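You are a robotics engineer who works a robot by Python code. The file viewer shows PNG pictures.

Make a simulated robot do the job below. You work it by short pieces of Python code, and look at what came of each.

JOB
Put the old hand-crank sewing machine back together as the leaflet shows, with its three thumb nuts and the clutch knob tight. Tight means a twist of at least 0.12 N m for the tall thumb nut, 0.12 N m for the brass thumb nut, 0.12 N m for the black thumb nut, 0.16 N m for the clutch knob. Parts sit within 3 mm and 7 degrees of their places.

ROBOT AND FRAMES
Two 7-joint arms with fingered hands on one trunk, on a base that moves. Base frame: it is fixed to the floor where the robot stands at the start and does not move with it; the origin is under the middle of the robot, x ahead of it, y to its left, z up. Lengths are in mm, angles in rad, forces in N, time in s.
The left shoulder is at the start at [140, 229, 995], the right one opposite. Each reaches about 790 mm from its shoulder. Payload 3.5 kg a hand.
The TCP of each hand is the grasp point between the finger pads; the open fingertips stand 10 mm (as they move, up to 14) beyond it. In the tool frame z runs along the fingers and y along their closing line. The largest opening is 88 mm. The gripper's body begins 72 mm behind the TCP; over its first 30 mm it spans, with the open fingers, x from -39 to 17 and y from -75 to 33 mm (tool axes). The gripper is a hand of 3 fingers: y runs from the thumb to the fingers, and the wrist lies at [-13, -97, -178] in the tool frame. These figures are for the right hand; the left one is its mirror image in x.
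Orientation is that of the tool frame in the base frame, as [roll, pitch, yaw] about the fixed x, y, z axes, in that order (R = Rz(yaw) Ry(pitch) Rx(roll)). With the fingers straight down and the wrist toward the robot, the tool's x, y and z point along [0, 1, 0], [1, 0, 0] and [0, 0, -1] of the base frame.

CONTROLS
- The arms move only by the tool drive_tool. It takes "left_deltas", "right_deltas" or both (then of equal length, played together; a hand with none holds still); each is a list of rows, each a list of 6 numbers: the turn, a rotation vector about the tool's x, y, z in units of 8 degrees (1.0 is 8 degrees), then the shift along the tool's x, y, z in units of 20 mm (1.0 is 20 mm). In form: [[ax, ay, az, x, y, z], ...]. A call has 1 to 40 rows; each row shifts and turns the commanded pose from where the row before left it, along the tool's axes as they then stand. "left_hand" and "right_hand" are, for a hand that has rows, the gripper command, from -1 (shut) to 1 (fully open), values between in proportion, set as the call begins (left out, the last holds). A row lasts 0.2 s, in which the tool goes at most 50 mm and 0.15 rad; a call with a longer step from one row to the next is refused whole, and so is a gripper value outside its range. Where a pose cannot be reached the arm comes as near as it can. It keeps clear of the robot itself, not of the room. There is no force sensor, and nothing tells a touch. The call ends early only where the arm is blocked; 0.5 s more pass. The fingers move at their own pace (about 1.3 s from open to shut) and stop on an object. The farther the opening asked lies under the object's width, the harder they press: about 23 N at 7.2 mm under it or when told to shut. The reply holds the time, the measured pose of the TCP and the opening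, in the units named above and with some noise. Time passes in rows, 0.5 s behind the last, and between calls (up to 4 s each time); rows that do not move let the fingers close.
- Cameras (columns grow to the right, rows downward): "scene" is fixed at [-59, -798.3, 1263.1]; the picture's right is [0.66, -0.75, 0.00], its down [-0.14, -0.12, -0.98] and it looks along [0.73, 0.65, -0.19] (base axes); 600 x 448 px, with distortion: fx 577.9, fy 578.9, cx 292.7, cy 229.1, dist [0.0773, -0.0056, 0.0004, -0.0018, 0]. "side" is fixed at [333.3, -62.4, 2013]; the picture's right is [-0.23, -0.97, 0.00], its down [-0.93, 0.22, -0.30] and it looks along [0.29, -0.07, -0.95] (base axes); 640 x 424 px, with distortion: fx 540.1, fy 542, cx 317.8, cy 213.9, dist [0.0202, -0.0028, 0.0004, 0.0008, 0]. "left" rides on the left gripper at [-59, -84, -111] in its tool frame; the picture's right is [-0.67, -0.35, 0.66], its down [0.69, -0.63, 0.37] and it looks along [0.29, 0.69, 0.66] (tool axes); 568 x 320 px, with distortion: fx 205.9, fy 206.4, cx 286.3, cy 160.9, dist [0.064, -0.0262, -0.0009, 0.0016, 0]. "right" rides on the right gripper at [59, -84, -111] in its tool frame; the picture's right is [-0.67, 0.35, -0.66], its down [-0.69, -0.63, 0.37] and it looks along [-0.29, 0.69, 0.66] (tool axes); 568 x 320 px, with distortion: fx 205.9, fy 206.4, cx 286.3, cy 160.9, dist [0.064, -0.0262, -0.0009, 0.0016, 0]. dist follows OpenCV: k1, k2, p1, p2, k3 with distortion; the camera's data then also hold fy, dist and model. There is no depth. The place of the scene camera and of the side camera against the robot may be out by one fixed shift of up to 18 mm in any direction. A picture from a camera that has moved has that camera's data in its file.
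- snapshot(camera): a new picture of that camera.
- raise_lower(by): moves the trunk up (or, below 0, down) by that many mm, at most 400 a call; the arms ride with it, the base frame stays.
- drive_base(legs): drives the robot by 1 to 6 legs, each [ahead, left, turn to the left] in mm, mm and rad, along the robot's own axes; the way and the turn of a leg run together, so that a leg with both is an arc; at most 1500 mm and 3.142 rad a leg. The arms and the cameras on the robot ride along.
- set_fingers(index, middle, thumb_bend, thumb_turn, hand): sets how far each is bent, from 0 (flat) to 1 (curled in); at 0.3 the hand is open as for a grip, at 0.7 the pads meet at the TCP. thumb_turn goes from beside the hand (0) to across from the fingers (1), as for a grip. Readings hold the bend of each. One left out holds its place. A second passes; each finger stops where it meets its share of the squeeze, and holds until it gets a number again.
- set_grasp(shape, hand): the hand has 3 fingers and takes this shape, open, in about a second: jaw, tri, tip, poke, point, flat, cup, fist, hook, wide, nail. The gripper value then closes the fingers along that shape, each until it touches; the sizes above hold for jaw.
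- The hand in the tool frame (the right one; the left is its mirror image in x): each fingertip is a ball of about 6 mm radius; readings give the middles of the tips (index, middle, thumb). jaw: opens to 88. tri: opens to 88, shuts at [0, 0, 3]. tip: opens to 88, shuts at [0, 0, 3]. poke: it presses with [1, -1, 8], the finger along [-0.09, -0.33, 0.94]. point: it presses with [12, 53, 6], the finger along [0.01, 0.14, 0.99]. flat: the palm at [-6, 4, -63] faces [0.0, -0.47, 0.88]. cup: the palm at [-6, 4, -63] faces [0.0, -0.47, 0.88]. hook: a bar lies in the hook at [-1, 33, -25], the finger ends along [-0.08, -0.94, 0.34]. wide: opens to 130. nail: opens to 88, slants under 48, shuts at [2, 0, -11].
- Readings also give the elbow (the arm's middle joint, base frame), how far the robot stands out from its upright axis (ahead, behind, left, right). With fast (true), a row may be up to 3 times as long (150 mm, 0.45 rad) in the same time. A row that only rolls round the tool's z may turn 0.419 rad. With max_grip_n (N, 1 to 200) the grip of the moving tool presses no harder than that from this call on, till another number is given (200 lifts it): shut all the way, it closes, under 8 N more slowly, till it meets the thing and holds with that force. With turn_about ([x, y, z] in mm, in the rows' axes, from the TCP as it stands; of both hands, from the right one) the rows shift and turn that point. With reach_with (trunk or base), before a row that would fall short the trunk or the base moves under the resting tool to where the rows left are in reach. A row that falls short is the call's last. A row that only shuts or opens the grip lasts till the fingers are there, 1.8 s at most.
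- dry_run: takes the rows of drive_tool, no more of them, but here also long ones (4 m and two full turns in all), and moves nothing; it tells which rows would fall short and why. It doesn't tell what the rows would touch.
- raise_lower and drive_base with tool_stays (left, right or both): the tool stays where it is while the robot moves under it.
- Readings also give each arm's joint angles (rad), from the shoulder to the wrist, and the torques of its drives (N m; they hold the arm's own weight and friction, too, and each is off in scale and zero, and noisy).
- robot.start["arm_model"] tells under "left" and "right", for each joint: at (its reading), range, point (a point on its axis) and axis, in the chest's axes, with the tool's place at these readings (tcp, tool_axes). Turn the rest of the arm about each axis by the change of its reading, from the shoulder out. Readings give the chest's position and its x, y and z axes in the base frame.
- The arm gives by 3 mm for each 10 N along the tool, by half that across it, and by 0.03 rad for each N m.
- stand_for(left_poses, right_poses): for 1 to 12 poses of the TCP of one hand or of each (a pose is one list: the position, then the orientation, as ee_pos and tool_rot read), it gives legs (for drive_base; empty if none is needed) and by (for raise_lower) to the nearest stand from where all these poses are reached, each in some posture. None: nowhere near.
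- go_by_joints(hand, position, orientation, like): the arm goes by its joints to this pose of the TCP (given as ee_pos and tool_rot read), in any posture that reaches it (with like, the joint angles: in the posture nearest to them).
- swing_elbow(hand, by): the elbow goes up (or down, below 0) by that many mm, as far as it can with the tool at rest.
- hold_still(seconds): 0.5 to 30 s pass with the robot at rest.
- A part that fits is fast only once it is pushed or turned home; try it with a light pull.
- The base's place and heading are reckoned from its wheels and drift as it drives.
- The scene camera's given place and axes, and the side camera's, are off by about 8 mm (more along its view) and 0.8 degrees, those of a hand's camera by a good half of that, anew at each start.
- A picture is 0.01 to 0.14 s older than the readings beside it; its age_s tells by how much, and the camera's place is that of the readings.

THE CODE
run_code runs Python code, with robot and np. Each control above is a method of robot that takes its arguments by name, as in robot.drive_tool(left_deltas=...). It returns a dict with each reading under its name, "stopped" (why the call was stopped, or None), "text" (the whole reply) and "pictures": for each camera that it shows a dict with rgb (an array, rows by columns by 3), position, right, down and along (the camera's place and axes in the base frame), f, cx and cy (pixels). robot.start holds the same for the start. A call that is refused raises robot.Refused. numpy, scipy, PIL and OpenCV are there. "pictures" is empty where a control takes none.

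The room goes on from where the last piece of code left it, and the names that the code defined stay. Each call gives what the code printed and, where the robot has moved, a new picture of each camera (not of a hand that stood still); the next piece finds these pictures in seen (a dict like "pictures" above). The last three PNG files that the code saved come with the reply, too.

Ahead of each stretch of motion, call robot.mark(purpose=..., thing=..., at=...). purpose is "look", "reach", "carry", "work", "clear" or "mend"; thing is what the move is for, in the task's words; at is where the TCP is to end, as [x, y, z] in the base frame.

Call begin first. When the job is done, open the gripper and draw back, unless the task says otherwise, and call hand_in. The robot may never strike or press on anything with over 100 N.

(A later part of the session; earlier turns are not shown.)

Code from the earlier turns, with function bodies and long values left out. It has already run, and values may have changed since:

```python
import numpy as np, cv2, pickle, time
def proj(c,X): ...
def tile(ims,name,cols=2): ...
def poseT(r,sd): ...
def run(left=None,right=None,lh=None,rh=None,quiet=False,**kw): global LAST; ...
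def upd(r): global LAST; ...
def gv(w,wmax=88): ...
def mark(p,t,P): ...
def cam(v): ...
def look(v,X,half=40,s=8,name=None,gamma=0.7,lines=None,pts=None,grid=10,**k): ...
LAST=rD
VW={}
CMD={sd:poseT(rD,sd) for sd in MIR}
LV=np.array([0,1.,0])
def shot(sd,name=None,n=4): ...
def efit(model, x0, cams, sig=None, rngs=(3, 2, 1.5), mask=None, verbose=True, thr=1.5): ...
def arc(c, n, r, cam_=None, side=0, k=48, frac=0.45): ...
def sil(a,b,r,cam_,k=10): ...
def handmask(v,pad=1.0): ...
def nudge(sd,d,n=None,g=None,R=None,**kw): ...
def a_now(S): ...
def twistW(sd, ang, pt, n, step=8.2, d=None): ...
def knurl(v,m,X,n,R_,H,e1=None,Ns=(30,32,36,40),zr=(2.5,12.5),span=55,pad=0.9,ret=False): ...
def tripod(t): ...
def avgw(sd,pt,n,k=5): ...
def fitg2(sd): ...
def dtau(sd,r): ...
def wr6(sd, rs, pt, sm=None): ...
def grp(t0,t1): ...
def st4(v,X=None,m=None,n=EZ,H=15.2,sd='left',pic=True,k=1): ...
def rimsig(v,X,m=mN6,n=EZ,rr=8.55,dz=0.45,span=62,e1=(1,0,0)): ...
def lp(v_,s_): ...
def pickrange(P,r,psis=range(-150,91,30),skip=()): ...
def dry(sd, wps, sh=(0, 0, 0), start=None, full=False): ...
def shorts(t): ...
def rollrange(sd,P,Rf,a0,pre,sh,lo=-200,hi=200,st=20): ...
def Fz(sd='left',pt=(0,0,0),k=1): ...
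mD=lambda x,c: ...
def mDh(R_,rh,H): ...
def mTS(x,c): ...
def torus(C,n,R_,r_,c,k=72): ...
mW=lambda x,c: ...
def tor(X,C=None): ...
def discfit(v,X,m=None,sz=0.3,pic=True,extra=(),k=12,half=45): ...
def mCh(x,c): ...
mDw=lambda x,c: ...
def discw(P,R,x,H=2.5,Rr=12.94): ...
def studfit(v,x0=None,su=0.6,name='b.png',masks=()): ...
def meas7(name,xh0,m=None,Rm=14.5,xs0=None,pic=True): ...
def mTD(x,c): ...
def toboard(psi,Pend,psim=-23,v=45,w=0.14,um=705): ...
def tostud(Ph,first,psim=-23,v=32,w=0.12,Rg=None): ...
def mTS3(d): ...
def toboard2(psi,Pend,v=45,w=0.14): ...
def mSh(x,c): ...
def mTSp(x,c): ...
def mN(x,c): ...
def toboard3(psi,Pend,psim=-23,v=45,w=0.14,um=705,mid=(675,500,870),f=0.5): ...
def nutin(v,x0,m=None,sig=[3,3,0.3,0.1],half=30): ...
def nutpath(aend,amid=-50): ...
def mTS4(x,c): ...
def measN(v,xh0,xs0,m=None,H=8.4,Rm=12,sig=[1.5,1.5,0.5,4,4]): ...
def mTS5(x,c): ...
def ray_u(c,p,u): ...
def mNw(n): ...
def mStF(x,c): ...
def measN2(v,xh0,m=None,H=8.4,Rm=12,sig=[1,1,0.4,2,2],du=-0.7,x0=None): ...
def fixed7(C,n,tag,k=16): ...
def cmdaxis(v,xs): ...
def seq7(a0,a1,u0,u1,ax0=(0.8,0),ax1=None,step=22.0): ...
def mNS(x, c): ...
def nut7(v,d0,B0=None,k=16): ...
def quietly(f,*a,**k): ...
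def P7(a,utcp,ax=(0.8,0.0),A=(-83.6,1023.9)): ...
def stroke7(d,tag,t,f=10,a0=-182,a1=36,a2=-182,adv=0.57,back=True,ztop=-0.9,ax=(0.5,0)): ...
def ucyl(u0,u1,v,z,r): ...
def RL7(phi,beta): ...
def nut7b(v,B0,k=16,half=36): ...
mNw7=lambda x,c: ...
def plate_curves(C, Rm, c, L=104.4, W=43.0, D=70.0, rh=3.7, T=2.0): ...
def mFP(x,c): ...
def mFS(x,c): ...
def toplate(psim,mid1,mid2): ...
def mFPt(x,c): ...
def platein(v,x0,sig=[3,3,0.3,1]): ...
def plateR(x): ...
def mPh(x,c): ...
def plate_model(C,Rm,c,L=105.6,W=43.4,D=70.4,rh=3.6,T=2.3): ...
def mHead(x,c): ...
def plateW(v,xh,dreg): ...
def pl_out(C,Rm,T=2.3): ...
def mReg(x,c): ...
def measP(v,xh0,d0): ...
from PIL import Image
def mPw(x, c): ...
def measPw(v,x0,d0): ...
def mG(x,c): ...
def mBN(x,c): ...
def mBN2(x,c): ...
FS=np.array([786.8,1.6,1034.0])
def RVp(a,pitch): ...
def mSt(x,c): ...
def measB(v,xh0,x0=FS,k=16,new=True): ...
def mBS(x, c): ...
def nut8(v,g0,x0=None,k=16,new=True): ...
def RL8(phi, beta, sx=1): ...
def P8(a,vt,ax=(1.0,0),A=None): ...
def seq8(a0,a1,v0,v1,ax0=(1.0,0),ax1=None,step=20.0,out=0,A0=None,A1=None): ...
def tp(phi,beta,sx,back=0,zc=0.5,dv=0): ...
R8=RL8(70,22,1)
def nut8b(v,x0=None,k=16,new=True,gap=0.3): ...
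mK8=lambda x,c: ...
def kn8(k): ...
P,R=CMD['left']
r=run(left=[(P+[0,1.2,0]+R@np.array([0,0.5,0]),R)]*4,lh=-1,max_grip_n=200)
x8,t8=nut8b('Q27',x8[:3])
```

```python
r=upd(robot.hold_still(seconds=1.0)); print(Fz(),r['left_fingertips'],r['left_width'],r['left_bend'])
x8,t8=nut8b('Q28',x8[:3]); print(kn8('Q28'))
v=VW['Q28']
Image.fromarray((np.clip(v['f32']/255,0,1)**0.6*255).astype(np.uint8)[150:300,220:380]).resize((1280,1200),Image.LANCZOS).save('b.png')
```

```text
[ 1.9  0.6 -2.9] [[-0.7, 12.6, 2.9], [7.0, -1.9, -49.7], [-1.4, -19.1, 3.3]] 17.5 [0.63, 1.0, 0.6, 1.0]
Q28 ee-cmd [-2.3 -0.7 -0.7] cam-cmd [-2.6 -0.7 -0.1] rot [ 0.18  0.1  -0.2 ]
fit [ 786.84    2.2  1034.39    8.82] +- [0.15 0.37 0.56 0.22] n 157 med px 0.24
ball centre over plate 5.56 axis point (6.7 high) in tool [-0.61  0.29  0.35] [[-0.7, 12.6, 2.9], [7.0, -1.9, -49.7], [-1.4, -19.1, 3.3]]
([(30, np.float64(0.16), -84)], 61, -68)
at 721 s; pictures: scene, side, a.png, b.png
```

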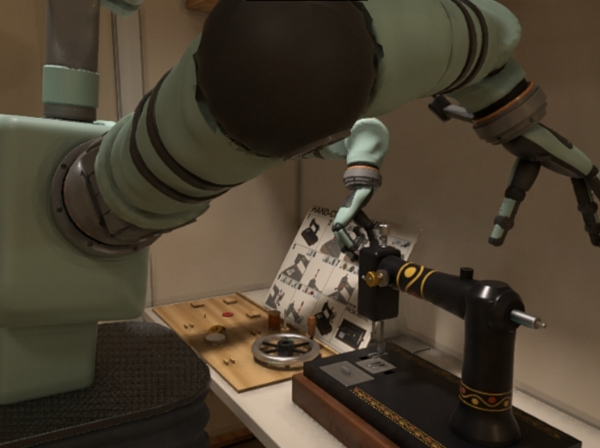

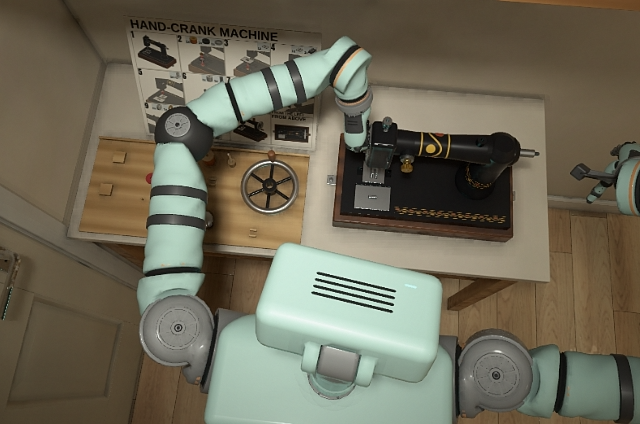

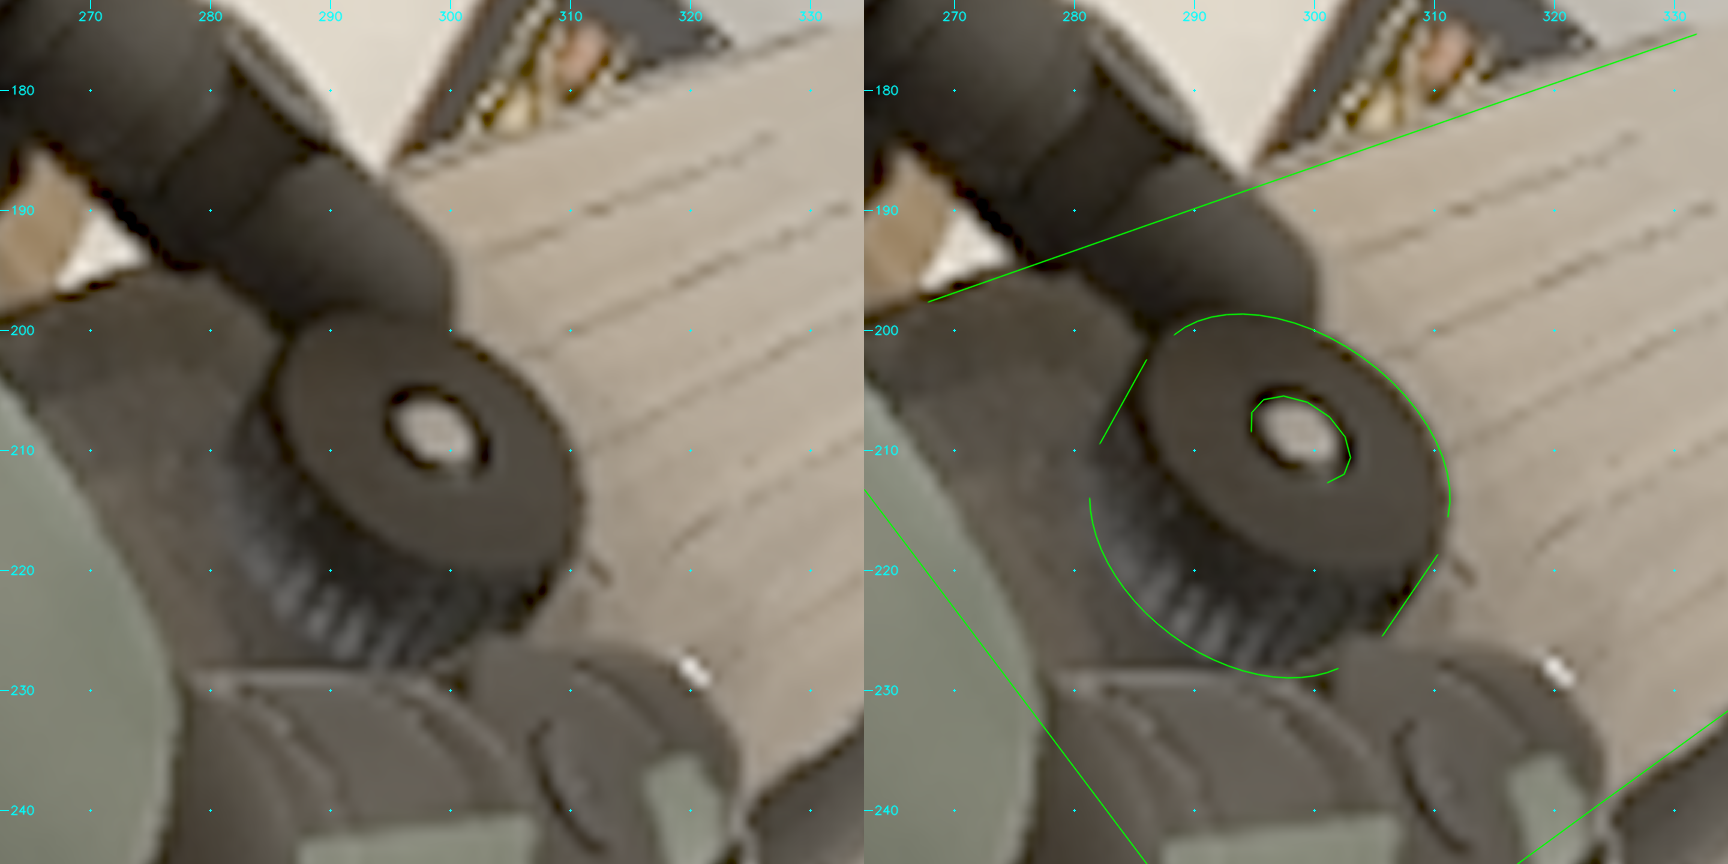

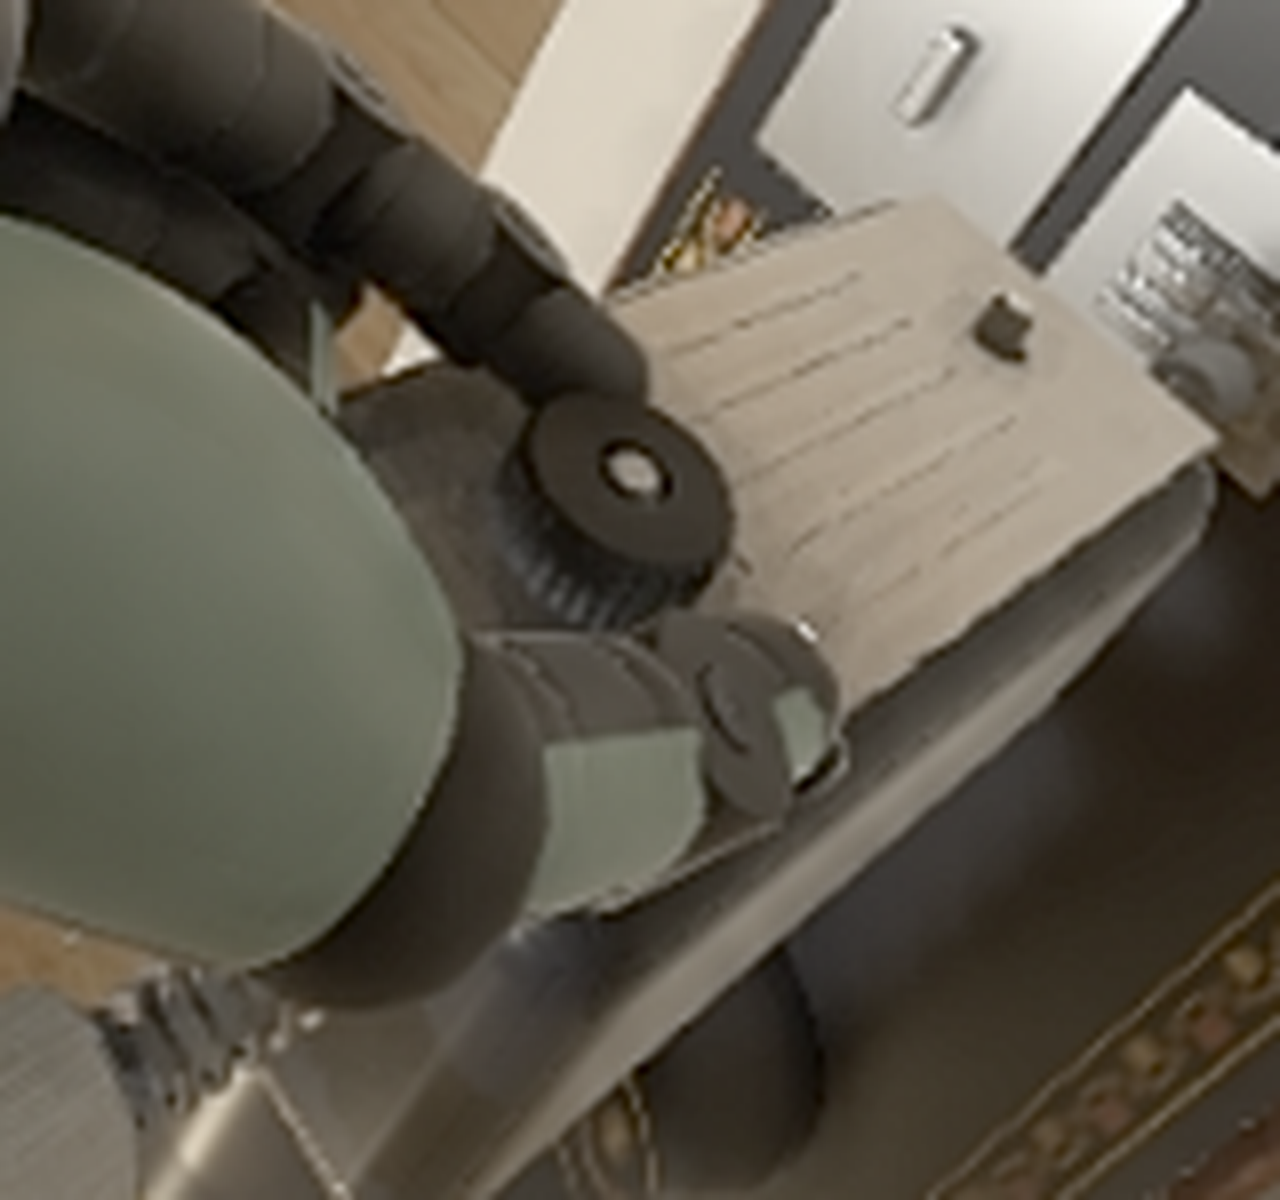

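```python
P,R=CMD['left']; mark('mend','black thumb nut',P+[0,1.6,0])
r=run(left=[(P+[0,1.6,0],R)]*2,lh=gv(25),max_grip_n=30); print(Fz(),r['left_fingertips'],r['left_width'])
x8,t8=nut8b('Q29',x8[:3]); print(kn8('Q29'))
```

```text
NOTE ["left joints allow a turn about the tool's z of: [2.967, -2.269]"]
left P [ 785.8    1.  1035. ] err [-3.6 -0.8 -0.4] rot [ 0.2  0.2 -0.2] w 24.6 q [ 1.67  0.57 -1.28  1.34 -1.61  1.74  0.38] elb [ 665.  303. 1224.] stop None
[0.2 0.1 0.2] [[-0.8, 16.0, 2.5], [6.5, -2.3, -49.2], [0.4, -22.5, 3.4]] 24.6
Q29 ee-cmd [-3.6 -0.8 -0.4] cam-cmd [-1.4 -1.5 -1.9] rot [ 0.21  0.06 -0.19]
fit [ 788.17    2.1  1033.77    8.91] +- [0.14 0.35 0.49 0.21] n 177 med px 0.27
ball centre over plate 6.86 axis point (6.7 high) in tool [ 0.38 -1.07  1.09] [[-0.8, 16.0, 2.5], [6.5, -2.3, -49.2], [0.4, -22.5, 3.4]]
([(30, np.float64(0.23), -39)], 68, -68)
at 722 s; pictures: scene, left, side, a.png
```

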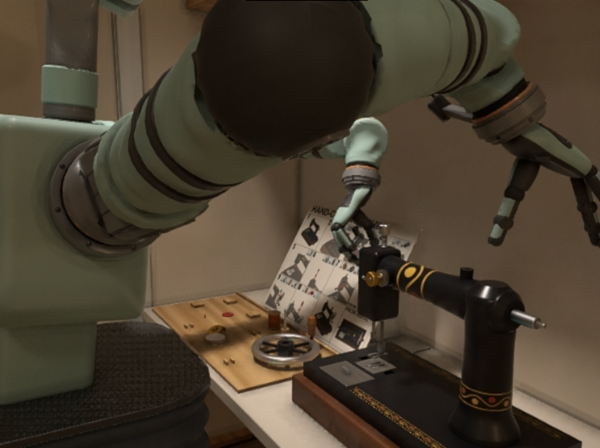

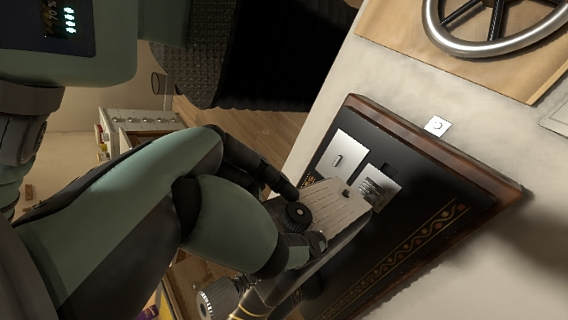

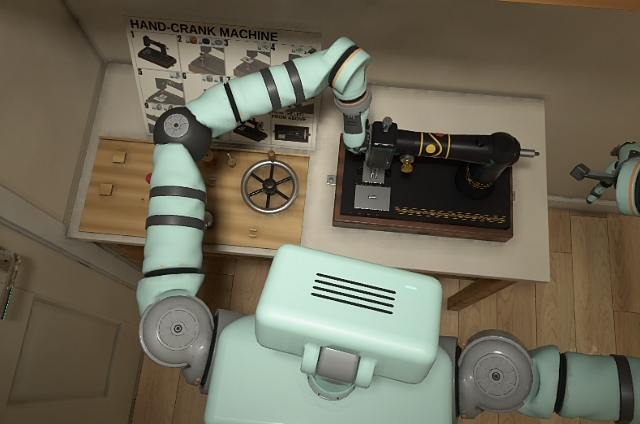

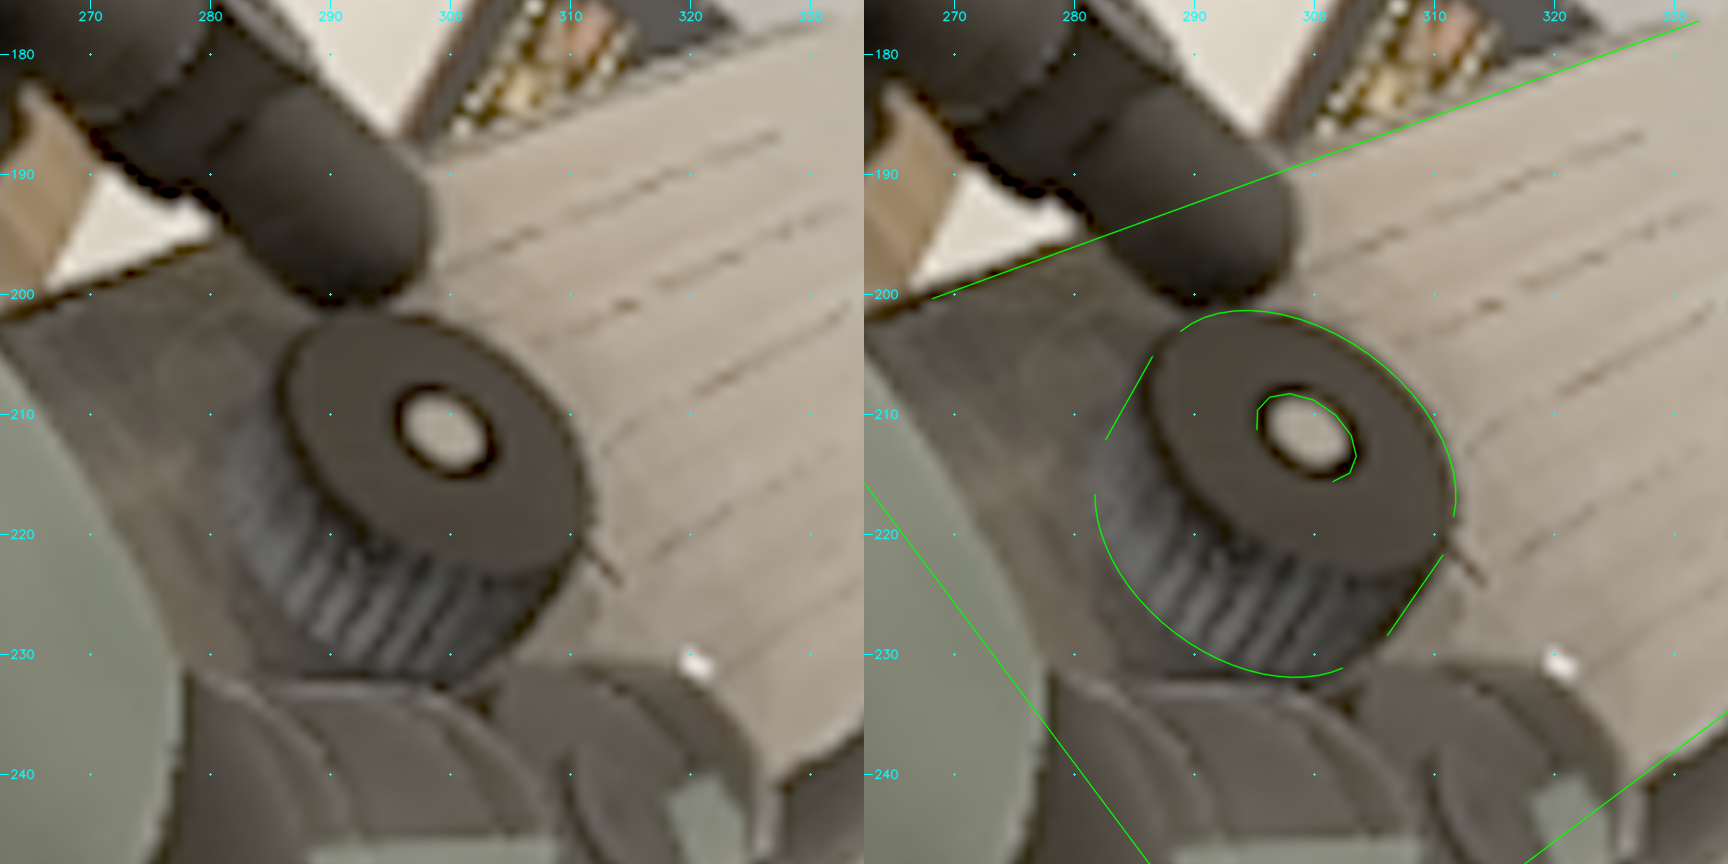

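```python
P,R=CMD['left']; mark('work','black thumb nut',P)
r=run(left=[(P+[0,-0.6,0]+R@np.array([0,-0.8,0]),R)]*5,lh=-1,max_grip_n=200); print(Fz(),r['left_fingertips'],r['left_width'],r['left_bend'])
x8,t8=nut8b('Q30',x8[:3]); print(kn8('Q30'))
```

```text
NOTE ["left joints allow a turn about the tool's z of: [2.967, -2.269]"]
left P [ 787.5    0.3 1035.9] err [-2.6 -0.8  0.2] rot [ 0.2  0.2 -0.2] w 17.2 q [ 1.67  0.57 -1.28  1.34 -1.61  1.74  0.38] elb [ 669.  303. 1224.] stop None
[ 2.1 -0.3 -3.3] [[-0.3, 13.3, 3.0], [6.5, -2.3, -49.2], [-0.9, -14.5, 1.7]] 17.2 [0.64, 1.0, 0.63, 1.0]
Q30 ee-cmd [-2.6 -0.8  0.2] cam-cmd [-2.6 -0.6 -0.3] rot [ 0.33  0.17 -0.17]
fit [ 787.9     2.67 1035.02    8.8 ] +- [0.14 0.34 0.49 0.21] n 163 med px 0.26
ball centre over plate 6.10 axis point (6.7 high) in tool [-0.15 -0.19  0.69] [[-0.3, 13.3, 3.0], [6.5, -2.3, -49.2], [-0.9, -14.5, 1.7]]
([(30, np.float64(0.11), -122)], 59, -68)
at 724 s; pictures: scene, left, side, a.png
```

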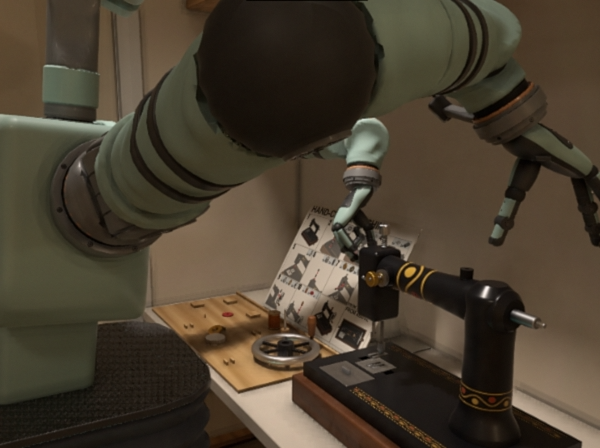

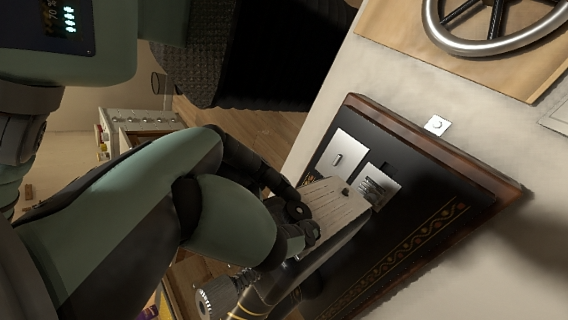

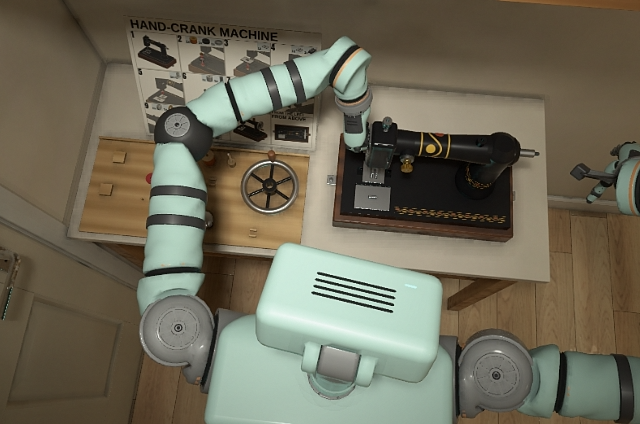

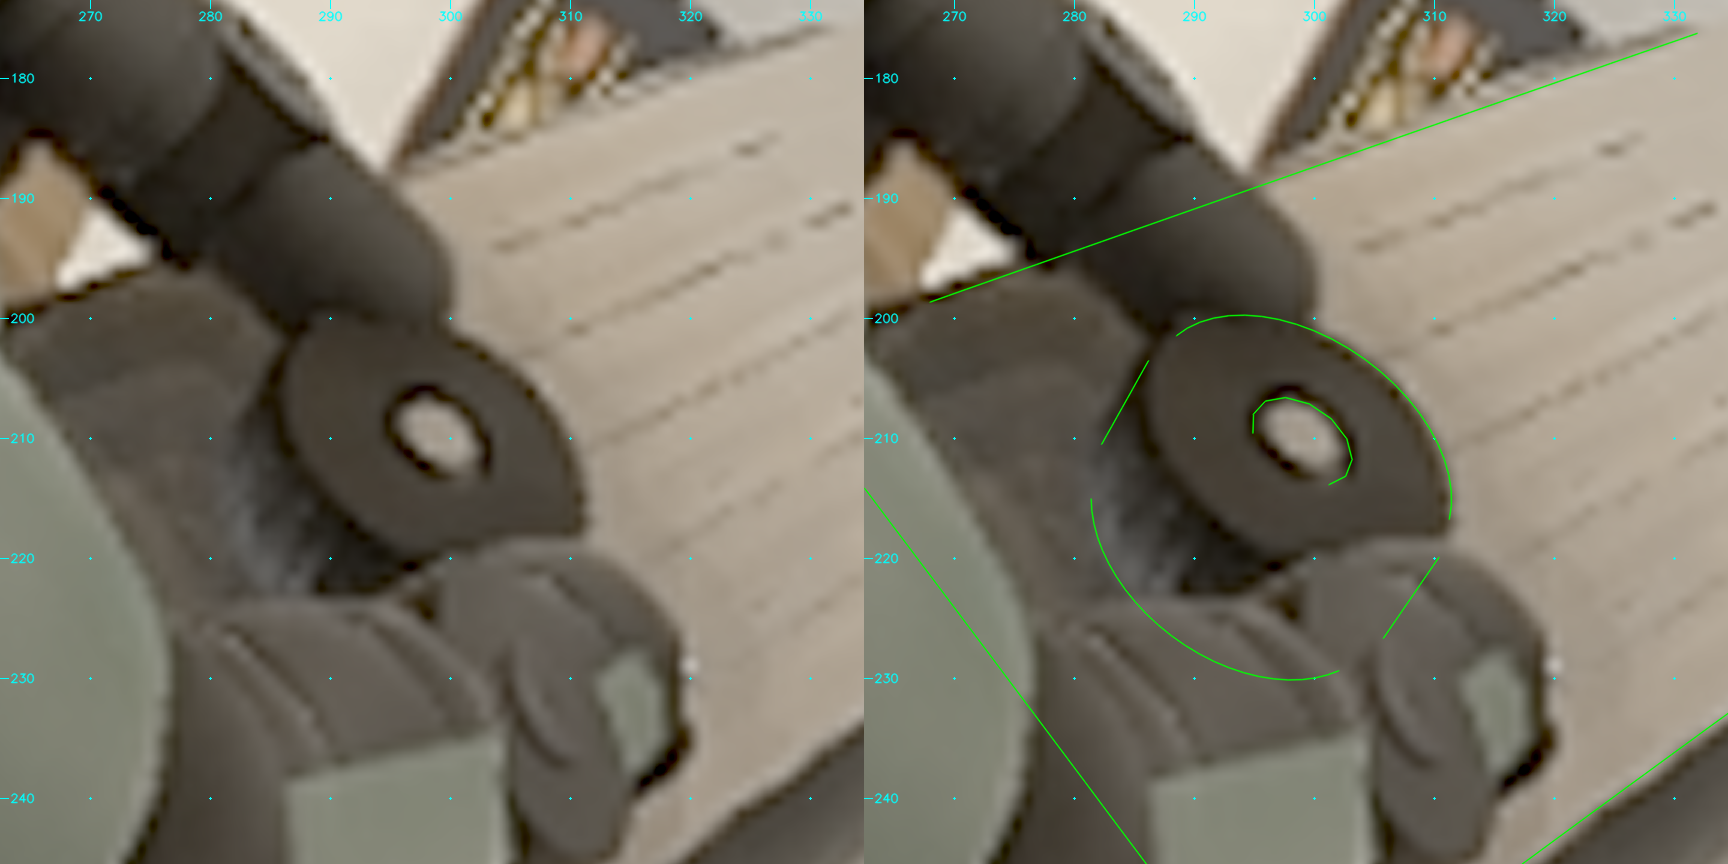

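```python
def tq(sd='left',pt=(0,0,0.7)):
    w,s,e=wr6(sd,[LAST],pt); R=poseT(LAST,sd)[1]; return (R@w[:3]).round(1),(R@w[3:]).round(3),s.round(3)
print(tq())
for i,k in enumerate(('Q31','Q32')):
    r=twistW('left',16,(-0.2,-0.2,0.7),(0,-1,0)); shot('left',k,16); print(k,r['left_fingertips'],r['left_width'],r['left_bend'],tq(),kn8(k))
tile([look(cam(k),FS,28,13,None,0.5) for k in ('Q30','Q31','Q32')],'a.png',2)
```

```text
(array([ 3.7, -1.9, -3.1]), array([ 0.38,  0.3 , -0.2 ]), array([0.79, 1.2 , 0.74, 0.28, 0.15, 0.08]))
NOTE ["left joints allow a turn about the tool's z of: [2.618, -2.094]"]
Q31 ee-cmd [-3.1 -0.6  0.7] cam-cmd [-3.4 -0.8  0.8] rot [ 0.4  -0.03 -0.09]
Q31 [[-0.3, 13.3, 3.0], [7.2, -1.7, -50.3], [-0.9, -13.1, 2.0]] 16.8 [0.63, 1.0, 0.64, 1.0] (array([-3.5,  1.2, -3.4]), array([-0.5 , -0.51,  0.13]), array([0.74, 0.85, 0.83, 0.22, 0.15, 0.08])) ([(30, np.float64(0.17), -100)], 63, -84)
NOTE ["left joints allow a turn about the tool's z of: [1.92, -2.094]"]
Q32 ee-cmd [-1.  -0.7  0.8] cam-cmd [-0.1 -0.7 -0.6] rot [ 0.31  0.06 -0.49]
Q32 [[-3.2, 14.1, 3.5], [7.2, -1.7, -50.3], [-1.4, -11.4, 1.7]] 18.2 [0.63, 1.0, 0.64, 1.0] (array([ 0.5, -1.6, -4.3]), array([-0.06, -0.21,  0.12]), array([0.75, 0.61, 0.9 , 0.18, 0.15, 0.08])) ([(30, np.float64(0.24), -70)], 75, -98)
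at 725 s; pictures: scene, left, side, a.png
```

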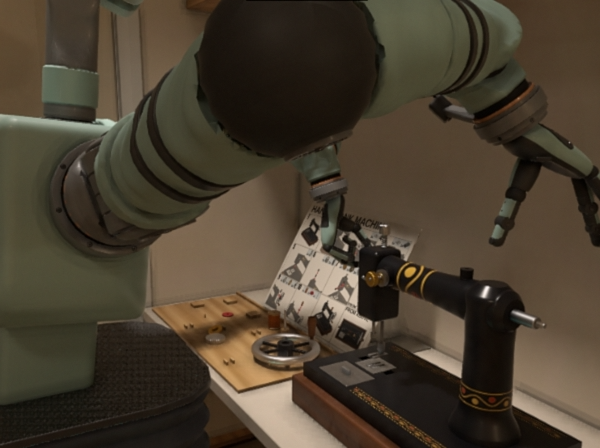

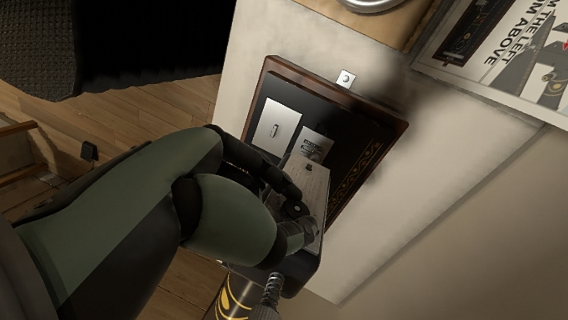

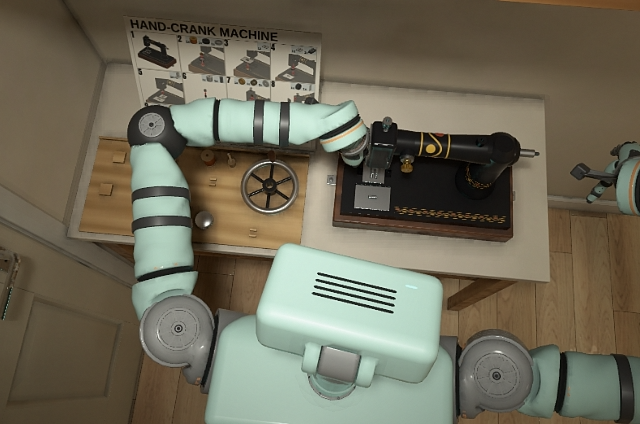

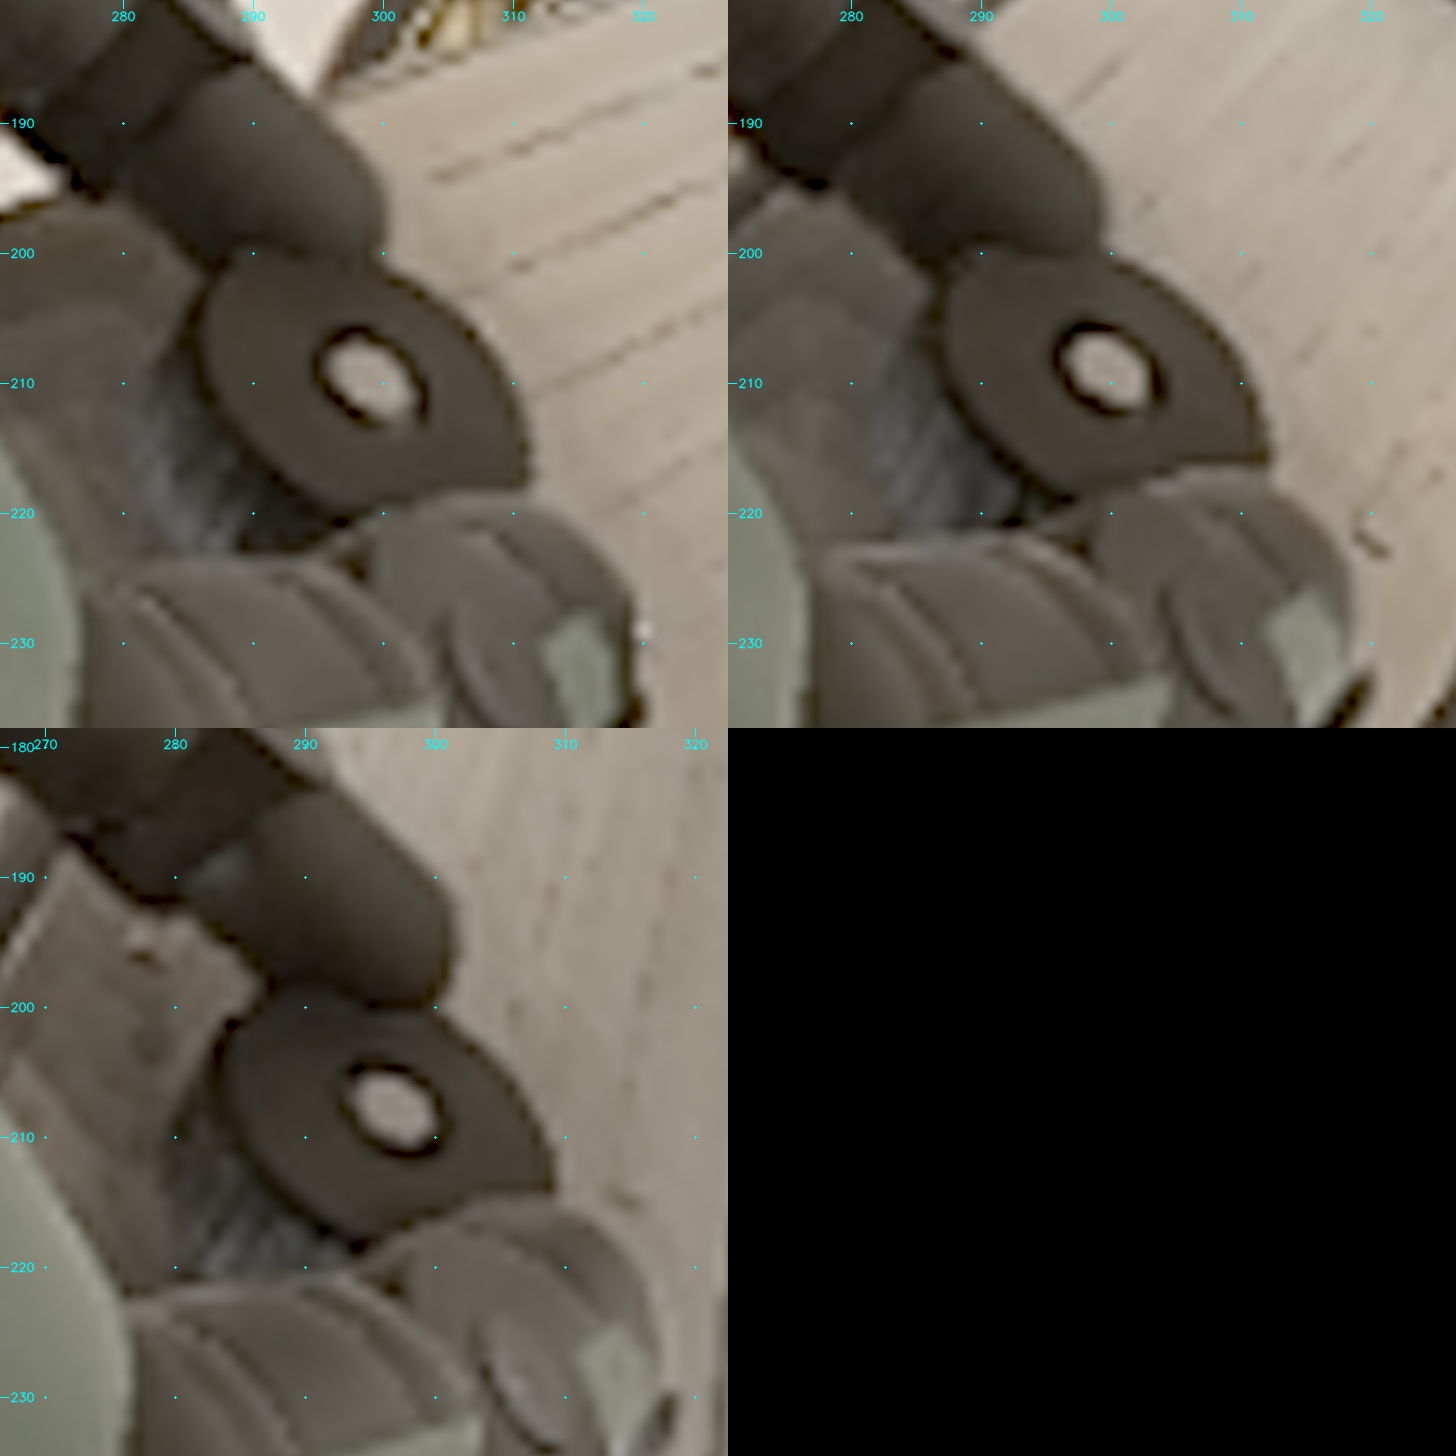

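```python
r=twistW('left',16,(-0.2,-0.2,0.7),(0,-1,0),d=[0,-0.8,0]); k='Q33'; shot('left',k,16); print(k,r['left_fingertips'],r['left_width'],r['left_bend'],tq(),kn8(k),Fz())
tile([look(cam(k),FS,28,13,None,0.5) for k in ('Q32','Q33')],'a.png',2)
```

```text
NOTE ["left joints allow a turn about the tool's z of: [1.396, -2.618]"]
Q33 ee-cmd [ 1.3  2.9 -2.1] cam-cmd [ 2.1  2.1 -0.5] rot [0.4  0.41 0.05]
Q33 [[-3.0, 4.9, 1.4], [7.2, -1.7, -50.3], [-4.1, -3.4, -1.1]] 11.8 [0.71, 1.0, 0.67, 1.0] (array([ 9. ,  6.7, -8.9]), array([-0.04,  0.09, -0.12]), array([0.8 , 0.49, 0.9 , 0.14, 0.16, 0.09])) ([(30, np.float64(0.29), 51)], 3, -113) [ 8.7  6.3 -9.1]
at 726 s; pictures: scene, left, side, a.png
```

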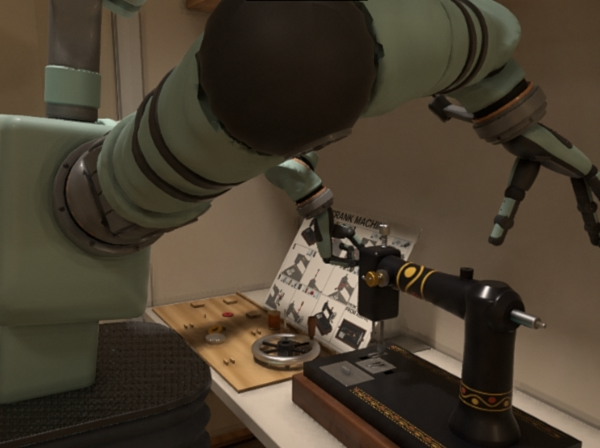

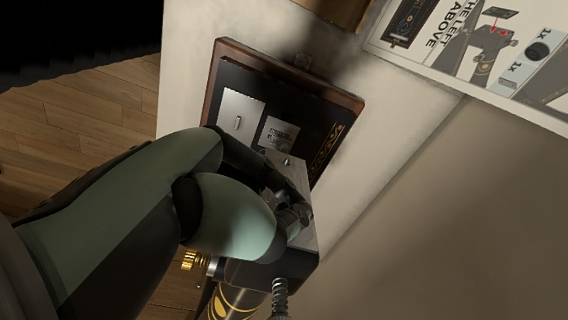

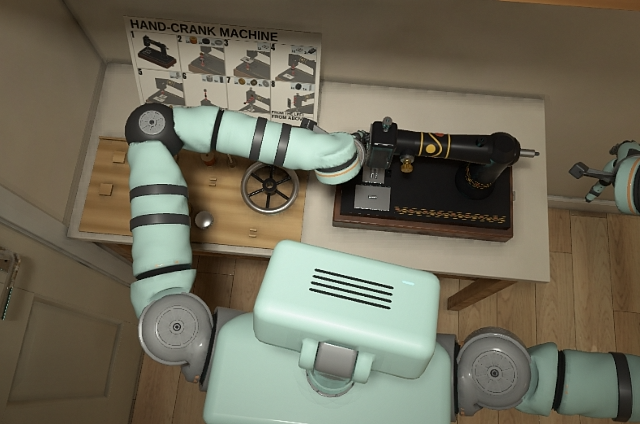

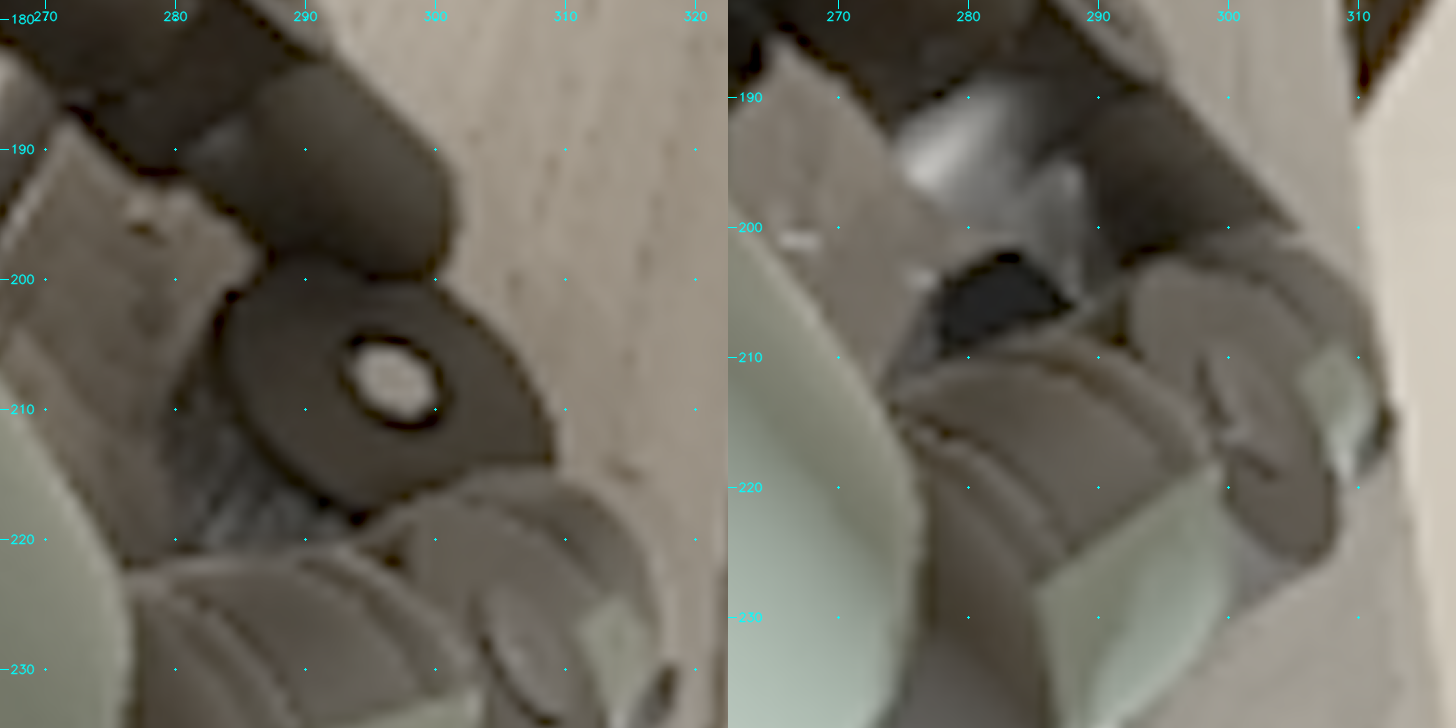

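```python
P,R=CMD['left']; mark('mend','black thumb nut',P+[0,2,0])
r=run(left=[(P+[0,2.0,0],R)]*2,lh=gv(30),max_grip_n=30); print(Fz(),r['left_fingertips'],r['left_width'])
x8,t8=nut8b('Q34',k=40)
for k in ('Q20','Q22','Q24','Q25','Q29','Q34'): print(k,knurl(k,mK8,FS+[0.7,0,0.5],LV,9.4,8.4,Ns=(28,29,30,31,32),zr=(1.2,7.4)))
```

```text
NOTE ["left joints allow a turn about the tool's z of: [1.396, -2.618]"]
left P [ 786.1    0.6 1037. ] err [-3.7 -1.8  1.9] rot [ 0.4  0.1 -0.3] w 31.5 q [ 1.7   0.71 -1.43  2.01 -2.44  1.38  1.11] elb [ 661.  340. 1238.] stop None
[0.2 3.2 0.8] [[0.2, 24.3, 2.3], [6.6, -3.1, -39.6], [-0.2, -23.5, 3.0]] 31.5
Q34 ee-cmd [-3.7 -1.8  1.9] cam-cmd [-2.6 -1.3  1.9] rot [ 0.48  0.11 -0.28]
fit [ 787.78    2.39 1034.87    8.86] +- [0.24 0.36 0.47 0.19] n 184 med px 0.14
ball centre over plate 6.73 axis point (6.7 high) in tool [-0.03  1.58  1.98] [[0.2, 24.3, 2.3], [6.6, -3.1, -39.6], [-0.2, -23.5, 3.0]]
Q20 ([(28, np.float64(0.29), 148), (29, np.float64(0.28), -156), (30, np.float64(0.29), -93), (31, np.float64(0.28), -24), (32, np.float64(0.24), 47)], 133, -90)
Q22 ([(28, np.float64(0.35), -79), (29, np.float64(0.27), 70), (30, np.float64(0.25), -121), (31, np.float64(0.33), 37), (32, np.float64(0.38), 176)], 102, -130)
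Q24 ([(28, np.float64(0.37), 100), (29, np.float64(0.41), 163), (30, np.float64(0.42), -130), (31, np.float64(0.4), -62), (32, np.float64(0.34), 5)], 145, -69)
Q25 ([(28, np.float64(0.35), 123), (29, np.float64(0.37), 176), (30, np.float64(0.39), -128), (31, np.float64(0.38), -70), (32, np.float64(0.35), -12)], 176, -68)
Q29 ([(28, np.float64(0.34), 143), (29, np.float64(0.31), -126), (30, np.float64(0.23), -39), (31, np.float64(0.14), 38), (32, np.float64(0.08), 76)], 68, -68)
Q34 ([(28, np.float64(0.43), -32), (29, np.float64(0.28), 95), (30, np.float64(0.12), -112), (31, np.float64(0.14), 93), (32, np.float64(0.26), -128)], 168, -115)
at 727 s; pictures: scene, right, left, side, a.png
```

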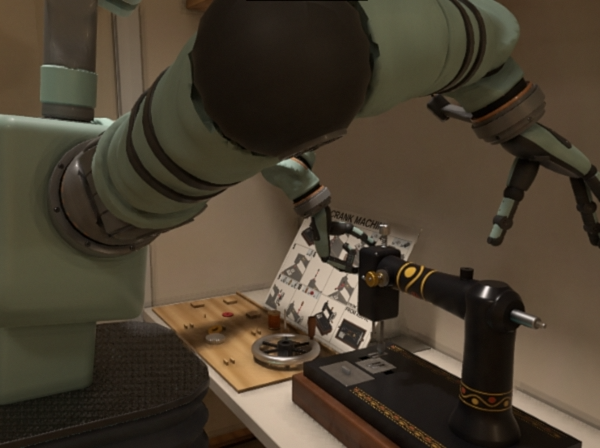

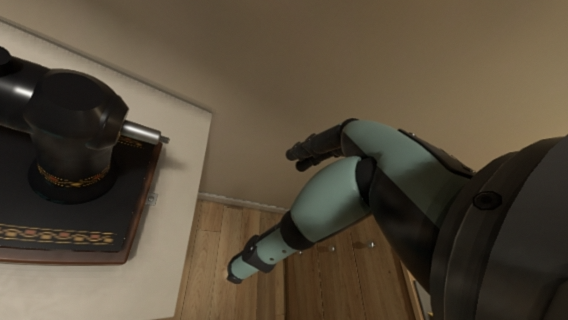

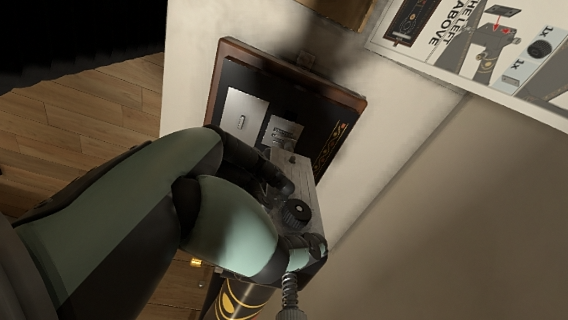

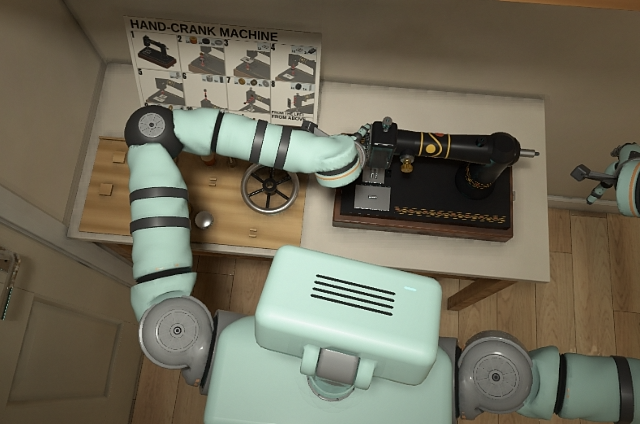

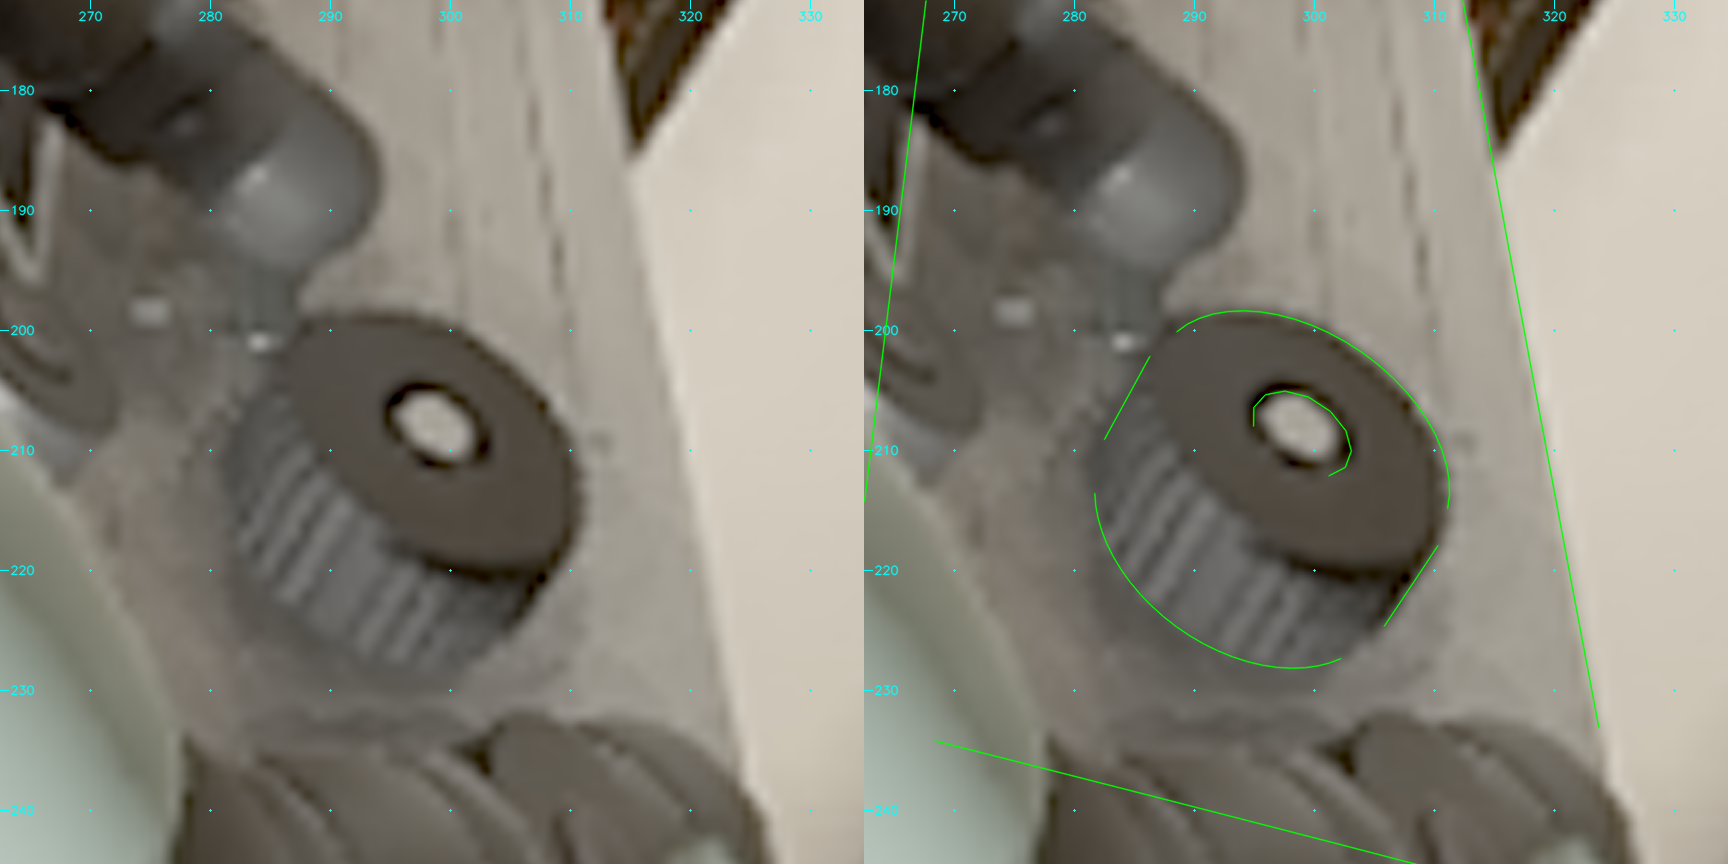

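```python
from scipy.ndimage import map_coordinates,gaussian_filter1d
def unroll(v,m,X,n,R_,zr=(1.8,7.0),span=60,e1=(1,0,0)):
    c=cam(v); c['mask']=handmask(v,0.7); x=efit(m,X,[c],[1,1,1],(4,2,1.5),verbose=False); n=np.array(n,float); e1=np.array(e1,float); e2=np.cross(n,e1)
    o=c['position']-x; a0=np.degrees(np.arctan2(o@e2,o@e1)); an=np.arange(round(a0-span),round(a0+span),0.5); zs=np.linspace(*zr,10)
    g=c['f32'].mean(2); mk=handmask(v,0.8).astype(float); out=np.zeros((len(zs),len(an))); ok=out.copy()
    for i,z in enumerate(zs):
        p=proj(c,x-n*z+(R_-0.15)*(np.outer(np.cos(np.radians(an)),e1)+np.outer(np.sin(np.radians(an)),e2)))
        out[i]=map_coordinates(g,[p[:,1],p[:,0]],order=3); ok[i]=map_coordinates(mk,[p[:,1],p[:,0]],order=1)<0.01
    s=(out*ok).sum(0)/np.maximum(ok.sum(0),1e-6); w=ok.sum(0)>=4; s[~w]=np.nan
    sm=gaussian_filter1d(np.nan_to_num(s),10)/np.maximum(gaussian_filter1d(w*1.0,10),1e-6)
    return an,(s-sm)/(sm+3)
def plotk(curves,name='a.png',a0=-200,a1=0,N=30):
    W=1800; H=110; im=np.full((H*len(curves)+30,W,3),255,np.uint8); X=lambda a:((np.array(a)-a0)/(a1-a0)*W)
    for a in np.arange(a0,a1+1,10): cv2.line(im,(int(X(a)),0),(int(X(a)),im.shape[0]-20),(215,215,215),1); cv2.putText(im,str(a),(int(X(a))-15,im.shape[0]-5),0,0.45,(0,0,0),1)
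    for i,(k,(an,s)) in enumerate(curves.items()):
        y=H*i+H/2-np.clip(s,-0.35,0.35)*150; g=np.isfinite(y)
        for j in range(len(an)-1):
            if g[j] and g[j+1]: cv2.line(im,(int(X(an[j])),int(y[j])),(int(X(an[j+1])),int(y[j+1])),(200,0,0),2)
        cv2.putText(im,k,(5,H*i+20),0,0.6,(0,0,0),2)
    Image.fromarray(im).save(name)
KC={k:unroll(k,mK8,FS+[0.7,0,0.5],LV,9.4) for k in ('Q22','Q24','Q25','Q26','Q29','Q30','Q31','Q32','Q34')}
plotk(KC)
```

```text
at 727 s; pictures: a.png
```

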